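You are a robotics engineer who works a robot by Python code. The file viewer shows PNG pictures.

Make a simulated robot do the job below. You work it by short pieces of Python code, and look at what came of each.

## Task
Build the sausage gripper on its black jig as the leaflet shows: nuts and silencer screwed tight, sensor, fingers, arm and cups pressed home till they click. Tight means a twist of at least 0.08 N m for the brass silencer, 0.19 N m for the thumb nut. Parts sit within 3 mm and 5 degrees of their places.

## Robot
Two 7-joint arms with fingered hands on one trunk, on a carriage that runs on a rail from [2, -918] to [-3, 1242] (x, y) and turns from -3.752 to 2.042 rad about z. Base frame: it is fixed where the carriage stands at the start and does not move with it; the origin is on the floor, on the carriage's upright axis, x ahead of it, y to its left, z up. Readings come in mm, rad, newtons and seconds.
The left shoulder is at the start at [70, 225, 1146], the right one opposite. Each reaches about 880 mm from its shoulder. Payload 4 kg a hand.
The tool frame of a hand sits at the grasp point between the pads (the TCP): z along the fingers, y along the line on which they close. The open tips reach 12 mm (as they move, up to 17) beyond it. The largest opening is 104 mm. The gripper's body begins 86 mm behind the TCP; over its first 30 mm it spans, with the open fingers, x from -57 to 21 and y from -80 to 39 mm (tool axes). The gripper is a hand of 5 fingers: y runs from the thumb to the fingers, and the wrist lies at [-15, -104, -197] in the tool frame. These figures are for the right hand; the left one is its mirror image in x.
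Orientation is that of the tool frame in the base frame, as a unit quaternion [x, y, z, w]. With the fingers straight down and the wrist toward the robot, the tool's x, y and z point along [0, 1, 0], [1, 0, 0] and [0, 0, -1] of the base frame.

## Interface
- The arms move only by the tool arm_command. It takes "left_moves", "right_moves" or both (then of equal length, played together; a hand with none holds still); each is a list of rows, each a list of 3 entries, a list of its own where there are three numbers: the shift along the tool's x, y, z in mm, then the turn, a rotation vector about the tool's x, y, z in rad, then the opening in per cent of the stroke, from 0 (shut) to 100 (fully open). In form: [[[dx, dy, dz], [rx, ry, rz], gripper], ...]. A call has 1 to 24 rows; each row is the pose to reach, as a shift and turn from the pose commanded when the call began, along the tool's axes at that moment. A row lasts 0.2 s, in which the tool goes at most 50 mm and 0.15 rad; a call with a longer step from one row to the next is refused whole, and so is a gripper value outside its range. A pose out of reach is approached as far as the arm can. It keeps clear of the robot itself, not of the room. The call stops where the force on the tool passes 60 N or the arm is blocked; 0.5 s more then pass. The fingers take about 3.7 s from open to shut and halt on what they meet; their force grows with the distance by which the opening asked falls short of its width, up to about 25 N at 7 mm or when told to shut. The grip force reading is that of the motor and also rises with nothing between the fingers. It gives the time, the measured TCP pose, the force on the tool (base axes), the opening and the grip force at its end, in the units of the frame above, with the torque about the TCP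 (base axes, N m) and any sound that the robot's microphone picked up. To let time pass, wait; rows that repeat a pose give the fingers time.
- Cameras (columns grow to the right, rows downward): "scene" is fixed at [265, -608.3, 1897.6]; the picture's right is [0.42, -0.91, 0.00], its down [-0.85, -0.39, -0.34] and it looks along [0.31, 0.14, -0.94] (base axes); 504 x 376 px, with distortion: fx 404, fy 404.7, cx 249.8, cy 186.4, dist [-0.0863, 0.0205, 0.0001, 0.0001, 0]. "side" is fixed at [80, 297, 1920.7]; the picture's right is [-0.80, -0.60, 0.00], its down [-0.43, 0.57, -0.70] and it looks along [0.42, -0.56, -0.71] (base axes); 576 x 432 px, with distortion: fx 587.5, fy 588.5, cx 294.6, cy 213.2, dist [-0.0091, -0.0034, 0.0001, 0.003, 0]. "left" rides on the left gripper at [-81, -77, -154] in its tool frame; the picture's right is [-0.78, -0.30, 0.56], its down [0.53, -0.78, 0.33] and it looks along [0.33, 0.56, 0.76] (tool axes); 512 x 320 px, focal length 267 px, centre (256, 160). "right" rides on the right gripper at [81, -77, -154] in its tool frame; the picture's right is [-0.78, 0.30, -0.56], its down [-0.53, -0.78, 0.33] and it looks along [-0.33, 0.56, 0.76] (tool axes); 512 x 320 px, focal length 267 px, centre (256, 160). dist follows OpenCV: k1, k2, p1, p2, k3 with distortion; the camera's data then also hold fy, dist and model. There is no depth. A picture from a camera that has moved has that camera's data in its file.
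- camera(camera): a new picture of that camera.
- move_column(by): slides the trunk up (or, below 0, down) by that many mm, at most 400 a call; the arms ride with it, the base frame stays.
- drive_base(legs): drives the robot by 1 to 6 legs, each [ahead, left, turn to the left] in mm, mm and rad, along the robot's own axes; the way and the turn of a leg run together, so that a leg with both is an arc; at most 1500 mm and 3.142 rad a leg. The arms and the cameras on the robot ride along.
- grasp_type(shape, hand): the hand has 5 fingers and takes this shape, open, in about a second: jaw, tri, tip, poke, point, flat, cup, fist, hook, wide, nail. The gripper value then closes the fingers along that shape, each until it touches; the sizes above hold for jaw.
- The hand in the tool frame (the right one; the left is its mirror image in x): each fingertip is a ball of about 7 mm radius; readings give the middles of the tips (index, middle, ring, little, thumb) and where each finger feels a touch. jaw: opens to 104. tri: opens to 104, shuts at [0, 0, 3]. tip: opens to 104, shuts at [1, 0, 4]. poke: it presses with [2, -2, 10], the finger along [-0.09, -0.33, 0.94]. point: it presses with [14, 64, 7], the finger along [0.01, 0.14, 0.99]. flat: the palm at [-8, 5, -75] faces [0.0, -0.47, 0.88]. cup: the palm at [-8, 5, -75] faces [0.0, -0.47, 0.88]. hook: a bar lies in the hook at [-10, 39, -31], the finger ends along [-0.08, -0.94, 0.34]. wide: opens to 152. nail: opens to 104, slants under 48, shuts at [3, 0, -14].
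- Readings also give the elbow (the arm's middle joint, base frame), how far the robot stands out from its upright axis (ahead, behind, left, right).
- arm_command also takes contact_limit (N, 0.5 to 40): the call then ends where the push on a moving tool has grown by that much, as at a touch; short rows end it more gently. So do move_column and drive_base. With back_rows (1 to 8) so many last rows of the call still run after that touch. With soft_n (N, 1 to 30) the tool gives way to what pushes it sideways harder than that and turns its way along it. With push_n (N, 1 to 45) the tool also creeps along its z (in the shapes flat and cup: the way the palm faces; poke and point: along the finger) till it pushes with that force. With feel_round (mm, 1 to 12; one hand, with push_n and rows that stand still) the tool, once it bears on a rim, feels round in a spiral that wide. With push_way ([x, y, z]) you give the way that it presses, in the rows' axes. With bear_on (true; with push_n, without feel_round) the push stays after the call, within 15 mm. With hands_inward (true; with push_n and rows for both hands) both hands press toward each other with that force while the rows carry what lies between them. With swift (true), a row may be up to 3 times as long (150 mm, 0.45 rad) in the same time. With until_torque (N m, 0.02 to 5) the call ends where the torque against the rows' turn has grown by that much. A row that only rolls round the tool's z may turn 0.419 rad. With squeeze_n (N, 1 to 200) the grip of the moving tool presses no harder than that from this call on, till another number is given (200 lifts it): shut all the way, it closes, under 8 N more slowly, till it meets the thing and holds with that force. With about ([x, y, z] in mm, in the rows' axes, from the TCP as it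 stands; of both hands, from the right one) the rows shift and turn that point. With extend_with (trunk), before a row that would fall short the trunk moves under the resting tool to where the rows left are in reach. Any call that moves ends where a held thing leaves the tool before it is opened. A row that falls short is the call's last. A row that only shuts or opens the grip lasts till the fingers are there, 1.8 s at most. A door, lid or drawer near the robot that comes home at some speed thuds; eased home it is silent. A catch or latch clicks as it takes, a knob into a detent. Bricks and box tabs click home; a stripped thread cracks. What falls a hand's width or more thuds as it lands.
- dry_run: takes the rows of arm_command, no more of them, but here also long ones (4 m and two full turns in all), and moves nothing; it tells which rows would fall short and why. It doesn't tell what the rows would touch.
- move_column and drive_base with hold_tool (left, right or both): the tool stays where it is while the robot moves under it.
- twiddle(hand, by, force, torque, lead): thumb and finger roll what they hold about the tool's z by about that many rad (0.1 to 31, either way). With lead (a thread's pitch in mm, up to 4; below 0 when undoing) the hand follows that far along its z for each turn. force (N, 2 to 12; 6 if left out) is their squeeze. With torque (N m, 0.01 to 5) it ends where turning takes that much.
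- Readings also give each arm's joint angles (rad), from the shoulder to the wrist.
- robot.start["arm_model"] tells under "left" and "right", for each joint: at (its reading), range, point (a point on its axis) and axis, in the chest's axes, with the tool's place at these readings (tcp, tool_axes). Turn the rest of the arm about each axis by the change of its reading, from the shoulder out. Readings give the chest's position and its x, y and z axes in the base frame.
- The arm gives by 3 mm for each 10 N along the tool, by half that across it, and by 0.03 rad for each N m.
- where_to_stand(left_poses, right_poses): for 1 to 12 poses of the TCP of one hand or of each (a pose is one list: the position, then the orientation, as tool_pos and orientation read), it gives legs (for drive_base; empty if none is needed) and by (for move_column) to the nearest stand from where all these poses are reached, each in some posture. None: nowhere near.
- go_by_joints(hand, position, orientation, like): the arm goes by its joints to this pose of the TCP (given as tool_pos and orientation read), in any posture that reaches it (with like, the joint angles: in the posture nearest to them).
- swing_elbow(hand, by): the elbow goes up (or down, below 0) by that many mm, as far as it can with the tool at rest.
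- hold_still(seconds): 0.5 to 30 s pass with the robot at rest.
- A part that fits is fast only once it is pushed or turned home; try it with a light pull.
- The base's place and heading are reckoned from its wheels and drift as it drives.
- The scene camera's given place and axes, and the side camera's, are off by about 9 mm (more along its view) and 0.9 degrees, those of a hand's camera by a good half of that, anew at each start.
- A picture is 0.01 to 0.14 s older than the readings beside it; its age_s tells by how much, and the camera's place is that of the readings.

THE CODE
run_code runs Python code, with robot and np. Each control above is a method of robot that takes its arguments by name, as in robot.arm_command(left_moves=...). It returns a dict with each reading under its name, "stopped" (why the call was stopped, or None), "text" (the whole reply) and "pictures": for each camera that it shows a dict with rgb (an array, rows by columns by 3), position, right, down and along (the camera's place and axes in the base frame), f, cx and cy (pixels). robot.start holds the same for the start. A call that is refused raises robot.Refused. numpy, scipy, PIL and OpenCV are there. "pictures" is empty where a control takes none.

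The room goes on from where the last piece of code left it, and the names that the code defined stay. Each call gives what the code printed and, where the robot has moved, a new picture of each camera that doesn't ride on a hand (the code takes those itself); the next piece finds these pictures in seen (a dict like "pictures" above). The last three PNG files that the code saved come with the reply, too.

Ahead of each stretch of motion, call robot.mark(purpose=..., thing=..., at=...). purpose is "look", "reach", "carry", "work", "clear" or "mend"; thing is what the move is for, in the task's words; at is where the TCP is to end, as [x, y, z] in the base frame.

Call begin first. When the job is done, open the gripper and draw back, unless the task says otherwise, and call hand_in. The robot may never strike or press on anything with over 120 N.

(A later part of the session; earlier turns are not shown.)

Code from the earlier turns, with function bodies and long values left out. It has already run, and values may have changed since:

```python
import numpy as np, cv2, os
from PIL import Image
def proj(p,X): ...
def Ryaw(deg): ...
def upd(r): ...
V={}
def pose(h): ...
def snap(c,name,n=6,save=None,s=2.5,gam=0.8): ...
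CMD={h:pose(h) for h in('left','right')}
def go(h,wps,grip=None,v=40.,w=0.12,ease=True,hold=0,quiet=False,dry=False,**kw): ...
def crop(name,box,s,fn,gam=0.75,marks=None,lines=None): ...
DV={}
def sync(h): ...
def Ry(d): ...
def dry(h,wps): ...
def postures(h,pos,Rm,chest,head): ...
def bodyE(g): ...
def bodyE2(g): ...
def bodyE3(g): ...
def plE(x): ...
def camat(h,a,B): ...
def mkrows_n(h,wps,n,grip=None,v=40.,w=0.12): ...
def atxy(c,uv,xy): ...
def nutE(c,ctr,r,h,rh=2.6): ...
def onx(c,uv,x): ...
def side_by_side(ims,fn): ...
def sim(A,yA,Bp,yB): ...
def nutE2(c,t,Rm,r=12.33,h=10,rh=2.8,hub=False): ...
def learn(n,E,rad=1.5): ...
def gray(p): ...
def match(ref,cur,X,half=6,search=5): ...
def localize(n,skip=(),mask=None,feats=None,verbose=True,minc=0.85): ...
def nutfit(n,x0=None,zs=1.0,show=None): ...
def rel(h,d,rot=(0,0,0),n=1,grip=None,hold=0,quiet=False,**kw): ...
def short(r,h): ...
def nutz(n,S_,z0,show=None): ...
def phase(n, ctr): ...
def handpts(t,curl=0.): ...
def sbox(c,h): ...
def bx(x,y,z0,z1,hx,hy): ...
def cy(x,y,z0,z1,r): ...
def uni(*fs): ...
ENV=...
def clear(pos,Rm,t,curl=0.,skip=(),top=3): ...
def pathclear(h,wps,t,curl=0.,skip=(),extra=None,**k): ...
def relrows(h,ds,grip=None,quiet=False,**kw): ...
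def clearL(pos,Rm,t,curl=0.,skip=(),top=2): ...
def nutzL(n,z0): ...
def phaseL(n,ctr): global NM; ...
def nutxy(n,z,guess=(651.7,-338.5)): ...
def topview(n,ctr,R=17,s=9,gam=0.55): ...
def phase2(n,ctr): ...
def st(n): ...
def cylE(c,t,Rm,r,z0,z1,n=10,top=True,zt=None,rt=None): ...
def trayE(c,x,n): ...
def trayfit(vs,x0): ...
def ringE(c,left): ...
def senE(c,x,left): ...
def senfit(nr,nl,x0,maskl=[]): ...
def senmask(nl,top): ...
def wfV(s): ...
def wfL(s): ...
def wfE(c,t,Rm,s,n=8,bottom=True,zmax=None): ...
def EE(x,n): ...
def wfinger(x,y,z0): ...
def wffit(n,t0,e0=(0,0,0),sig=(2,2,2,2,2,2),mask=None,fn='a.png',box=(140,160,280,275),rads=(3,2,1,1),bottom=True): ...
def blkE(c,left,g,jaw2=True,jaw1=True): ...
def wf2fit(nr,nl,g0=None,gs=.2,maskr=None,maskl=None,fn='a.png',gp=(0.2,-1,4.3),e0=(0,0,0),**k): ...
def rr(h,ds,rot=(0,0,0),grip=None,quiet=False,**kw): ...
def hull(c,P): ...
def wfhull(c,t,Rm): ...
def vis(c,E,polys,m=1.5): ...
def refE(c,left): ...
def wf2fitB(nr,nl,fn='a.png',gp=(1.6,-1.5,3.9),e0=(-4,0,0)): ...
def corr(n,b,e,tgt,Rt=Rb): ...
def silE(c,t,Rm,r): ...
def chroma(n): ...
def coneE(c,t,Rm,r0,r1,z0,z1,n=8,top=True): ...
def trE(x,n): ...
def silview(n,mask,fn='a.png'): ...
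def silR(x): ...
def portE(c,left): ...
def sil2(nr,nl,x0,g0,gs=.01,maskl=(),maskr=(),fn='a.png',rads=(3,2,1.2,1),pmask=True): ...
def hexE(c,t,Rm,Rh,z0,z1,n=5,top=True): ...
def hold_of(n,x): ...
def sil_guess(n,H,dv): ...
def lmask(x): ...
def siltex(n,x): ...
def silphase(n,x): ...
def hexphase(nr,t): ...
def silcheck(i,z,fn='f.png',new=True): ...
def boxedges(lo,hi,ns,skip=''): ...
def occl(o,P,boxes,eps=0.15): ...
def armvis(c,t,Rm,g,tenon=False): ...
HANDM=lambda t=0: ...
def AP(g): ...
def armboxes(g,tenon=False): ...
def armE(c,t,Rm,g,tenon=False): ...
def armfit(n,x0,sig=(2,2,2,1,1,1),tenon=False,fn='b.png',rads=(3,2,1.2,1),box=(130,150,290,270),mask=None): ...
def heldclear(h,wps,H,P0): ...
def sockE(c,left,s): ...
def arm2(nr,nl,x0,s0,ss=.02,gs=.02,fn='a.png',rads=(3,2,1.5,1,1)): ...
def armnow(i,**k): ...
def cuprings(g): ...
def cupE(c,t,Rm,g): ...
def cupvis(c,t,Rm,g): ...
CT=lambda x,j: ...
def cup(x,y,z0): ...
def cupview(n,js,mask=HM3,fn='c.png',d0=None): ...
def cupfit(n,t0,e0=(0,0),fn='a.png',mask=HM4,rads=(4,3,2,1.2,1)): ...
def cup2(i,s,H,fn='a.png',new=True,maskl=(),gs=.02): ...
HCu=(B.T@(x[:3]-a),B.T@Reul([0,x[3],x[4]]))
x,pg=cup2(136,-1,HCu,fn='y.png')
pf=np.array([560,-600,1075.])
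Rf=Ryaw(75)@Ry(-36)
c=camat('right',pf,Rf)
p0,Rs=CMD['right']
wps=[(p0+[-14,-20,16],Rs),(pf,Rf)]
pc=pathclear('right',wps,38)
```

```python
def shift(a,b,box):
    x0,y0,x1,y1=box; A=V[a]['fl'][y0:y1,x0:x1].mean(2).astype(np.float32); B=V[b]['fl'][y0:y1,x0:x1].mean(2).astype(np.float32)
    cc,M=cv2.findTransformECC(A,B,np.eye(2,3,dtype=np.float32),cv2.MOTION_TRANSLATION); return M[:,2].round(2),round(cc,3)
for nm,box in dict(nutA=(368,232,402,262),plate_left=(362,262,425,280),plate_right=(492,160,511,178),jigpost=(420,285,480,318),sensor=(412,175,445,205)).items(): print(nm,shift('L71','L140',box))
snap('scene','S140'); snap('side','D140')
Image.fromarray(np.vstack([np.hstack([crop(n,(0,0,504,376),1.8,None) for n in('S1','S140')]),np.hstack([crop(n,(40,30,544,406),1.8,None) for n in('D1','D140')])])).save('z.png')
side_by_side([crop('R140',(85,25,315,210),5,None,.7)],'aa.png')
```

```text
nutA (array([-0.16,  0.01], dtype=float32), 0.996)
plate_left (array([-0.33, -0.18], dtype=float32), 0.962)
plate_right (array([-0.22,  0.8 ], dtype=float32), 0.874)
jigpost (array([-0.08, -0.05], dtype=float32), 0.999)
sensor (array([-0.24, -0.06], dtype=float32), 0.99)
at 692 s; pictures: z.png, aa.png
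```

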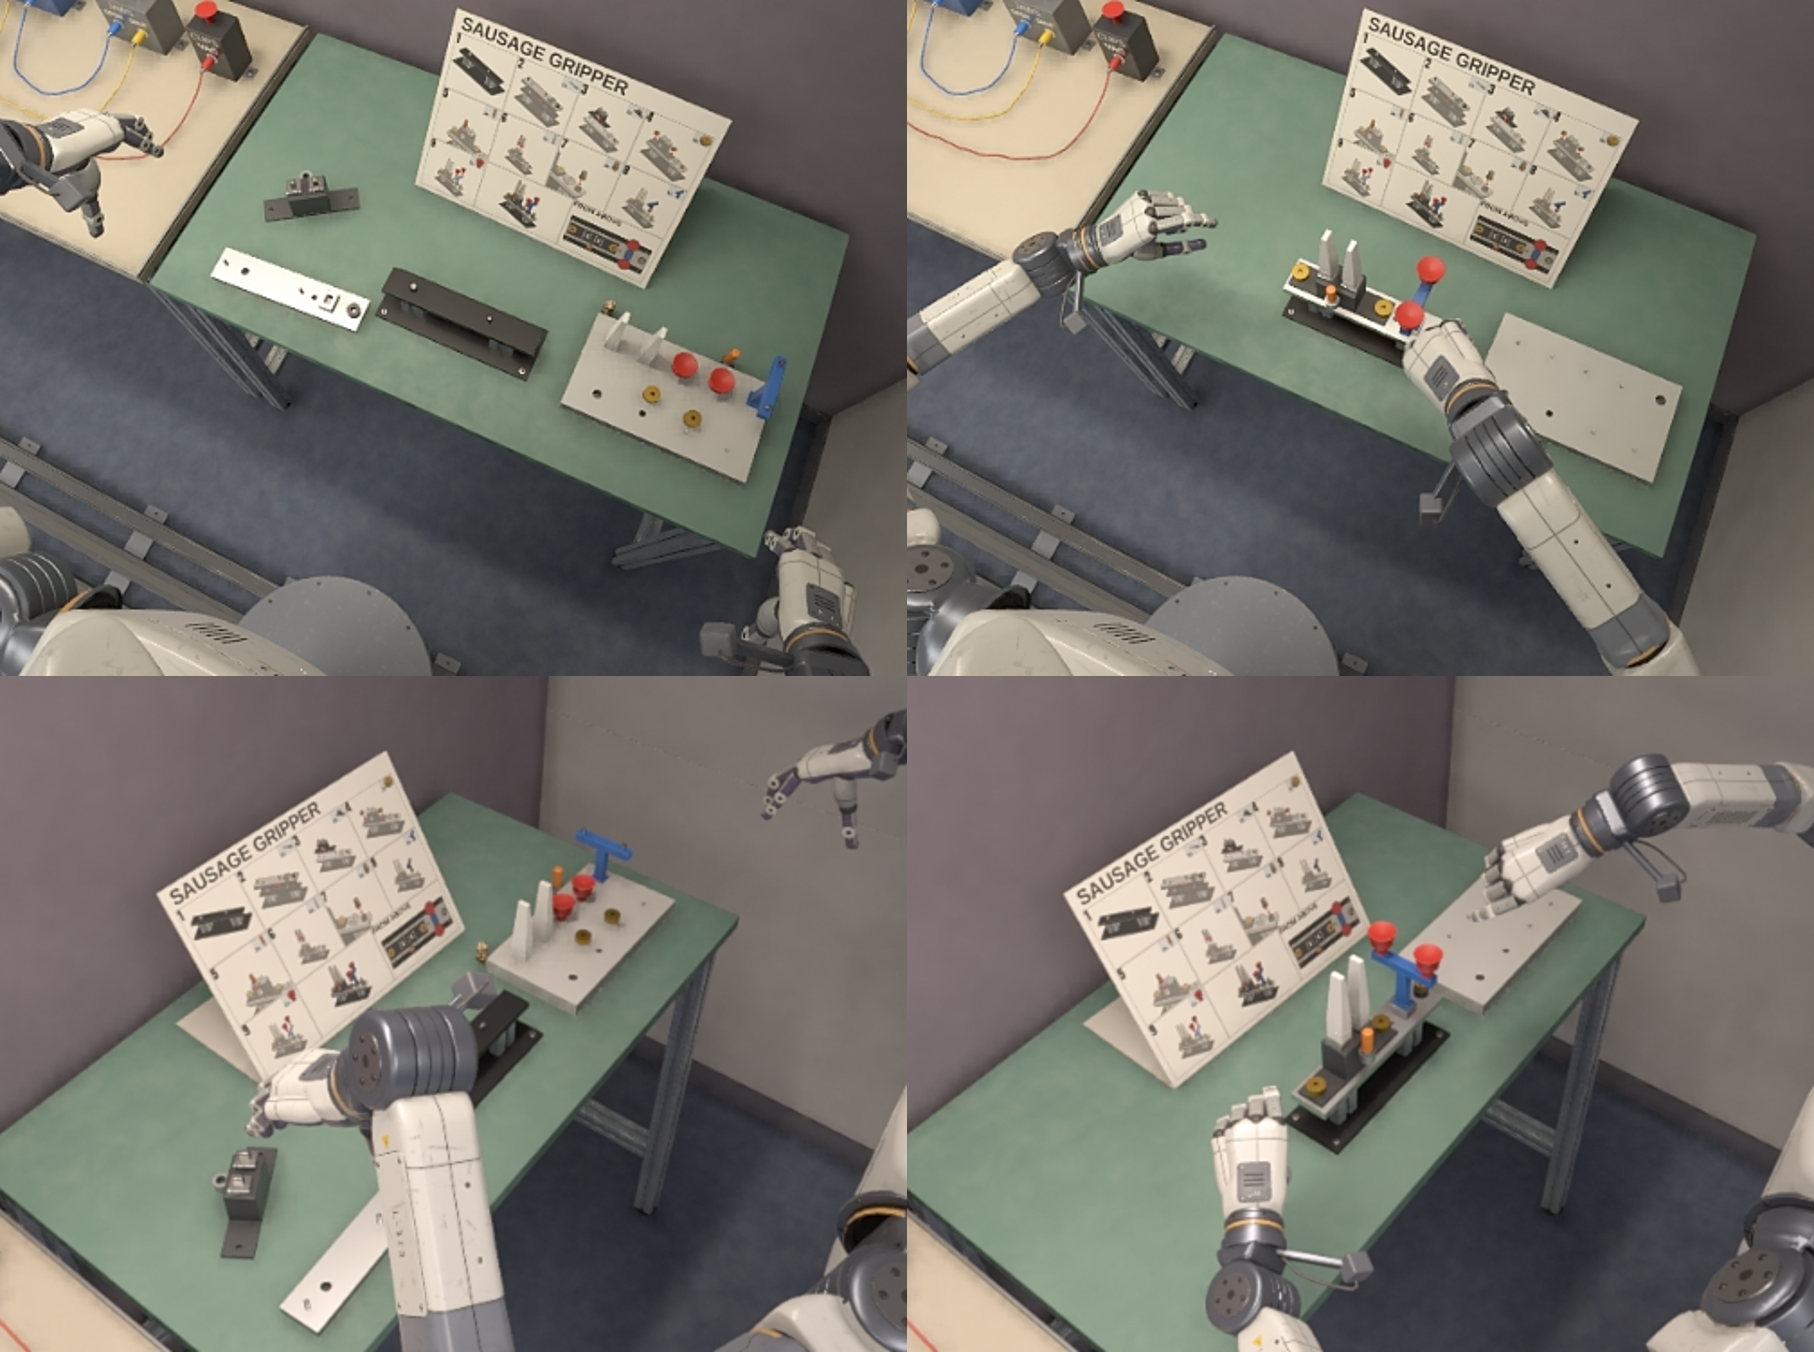

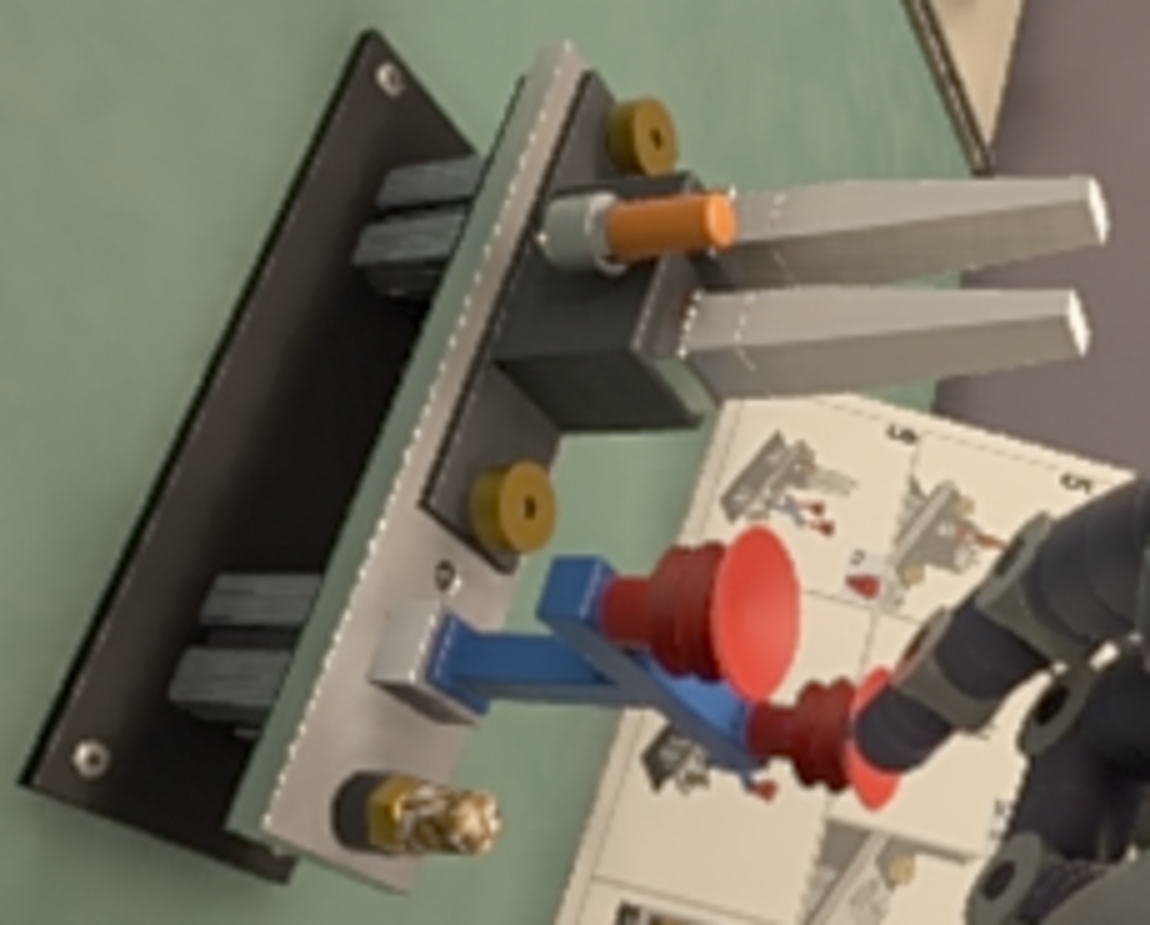

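```python
sync('left'); sync('right'); pl,Rl=CMD['left']; pr,Rr=CMD['right']
L_=mkrows_n('left',[(pl+[-70,45,40],Rl)],6,grip=90); R__=mkrows_n('right',[(pr+[-60,-60,20],Rr)],6,grip=90)
t=robot.dry_run(left_moves=L_,right_moves=R__)['text']; print(t)
if t.startswith('every row'):
    robot.mark(purpose='clear',thing='finished sausage gripper',at=(pr+[-60,-60,20]).tolist())
    r=upd(robot.arm_command(left_moves=L_,right_moves=R__)); print(r['stopped'],r['left_tool_pos'],r['right_tool_pos'],r.get('heard'))
    snap('left','L141',save='ab.png')
```

```text
every row is in reach
left fingertips at the last pose, as now bent (base frame): [[552.0, -182.0, 1062.0], [521.0, -131.0, 1058.0], [527.0, -114.0, 1059.0], [532.0, -102.0, 1061.0], [535.0, -163.0, 1016.0]]
right fingertips at the last pose, as now bent (base frame): [[512.0, -623.0, 1095.0], [479.0, -658.0, 1141.0], [486.0, -664.0, 1158.0], [491.0, -665.0, 1170.0], [492.0, -697.0, 1096.0]]
None [542.7, -170.7, 1042.8] [500.8, -659.3, 1096.7] None
at 694 s; pictures: scene, side, ab.png
```

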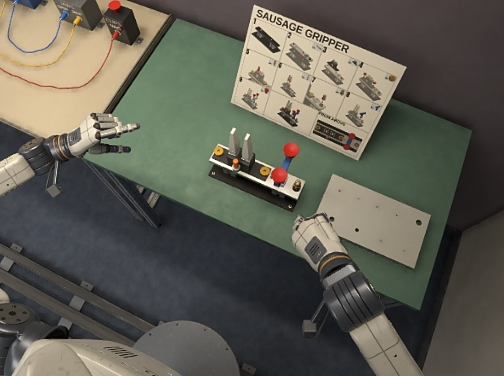

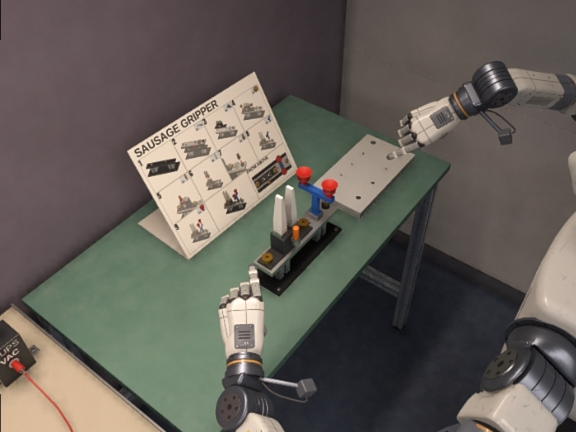

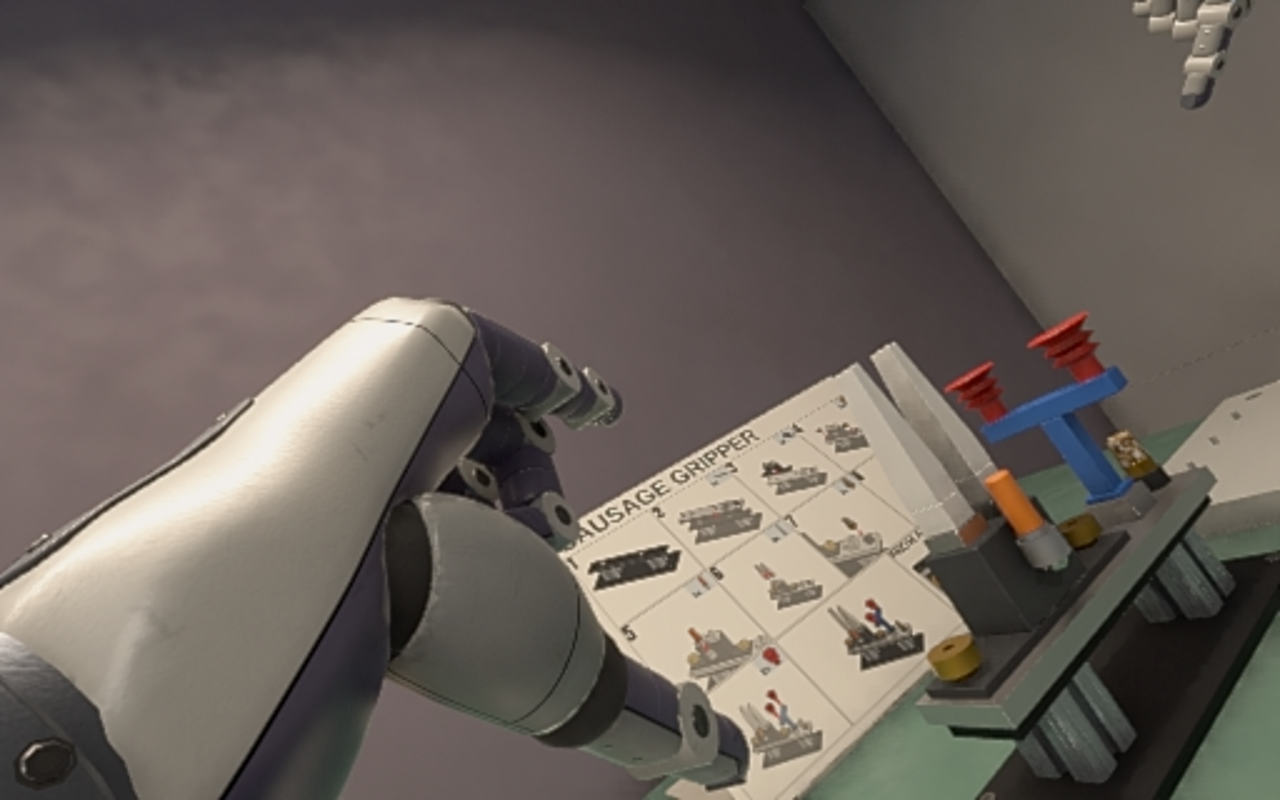

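Request:
hand_in()

```text
Handed in.
```

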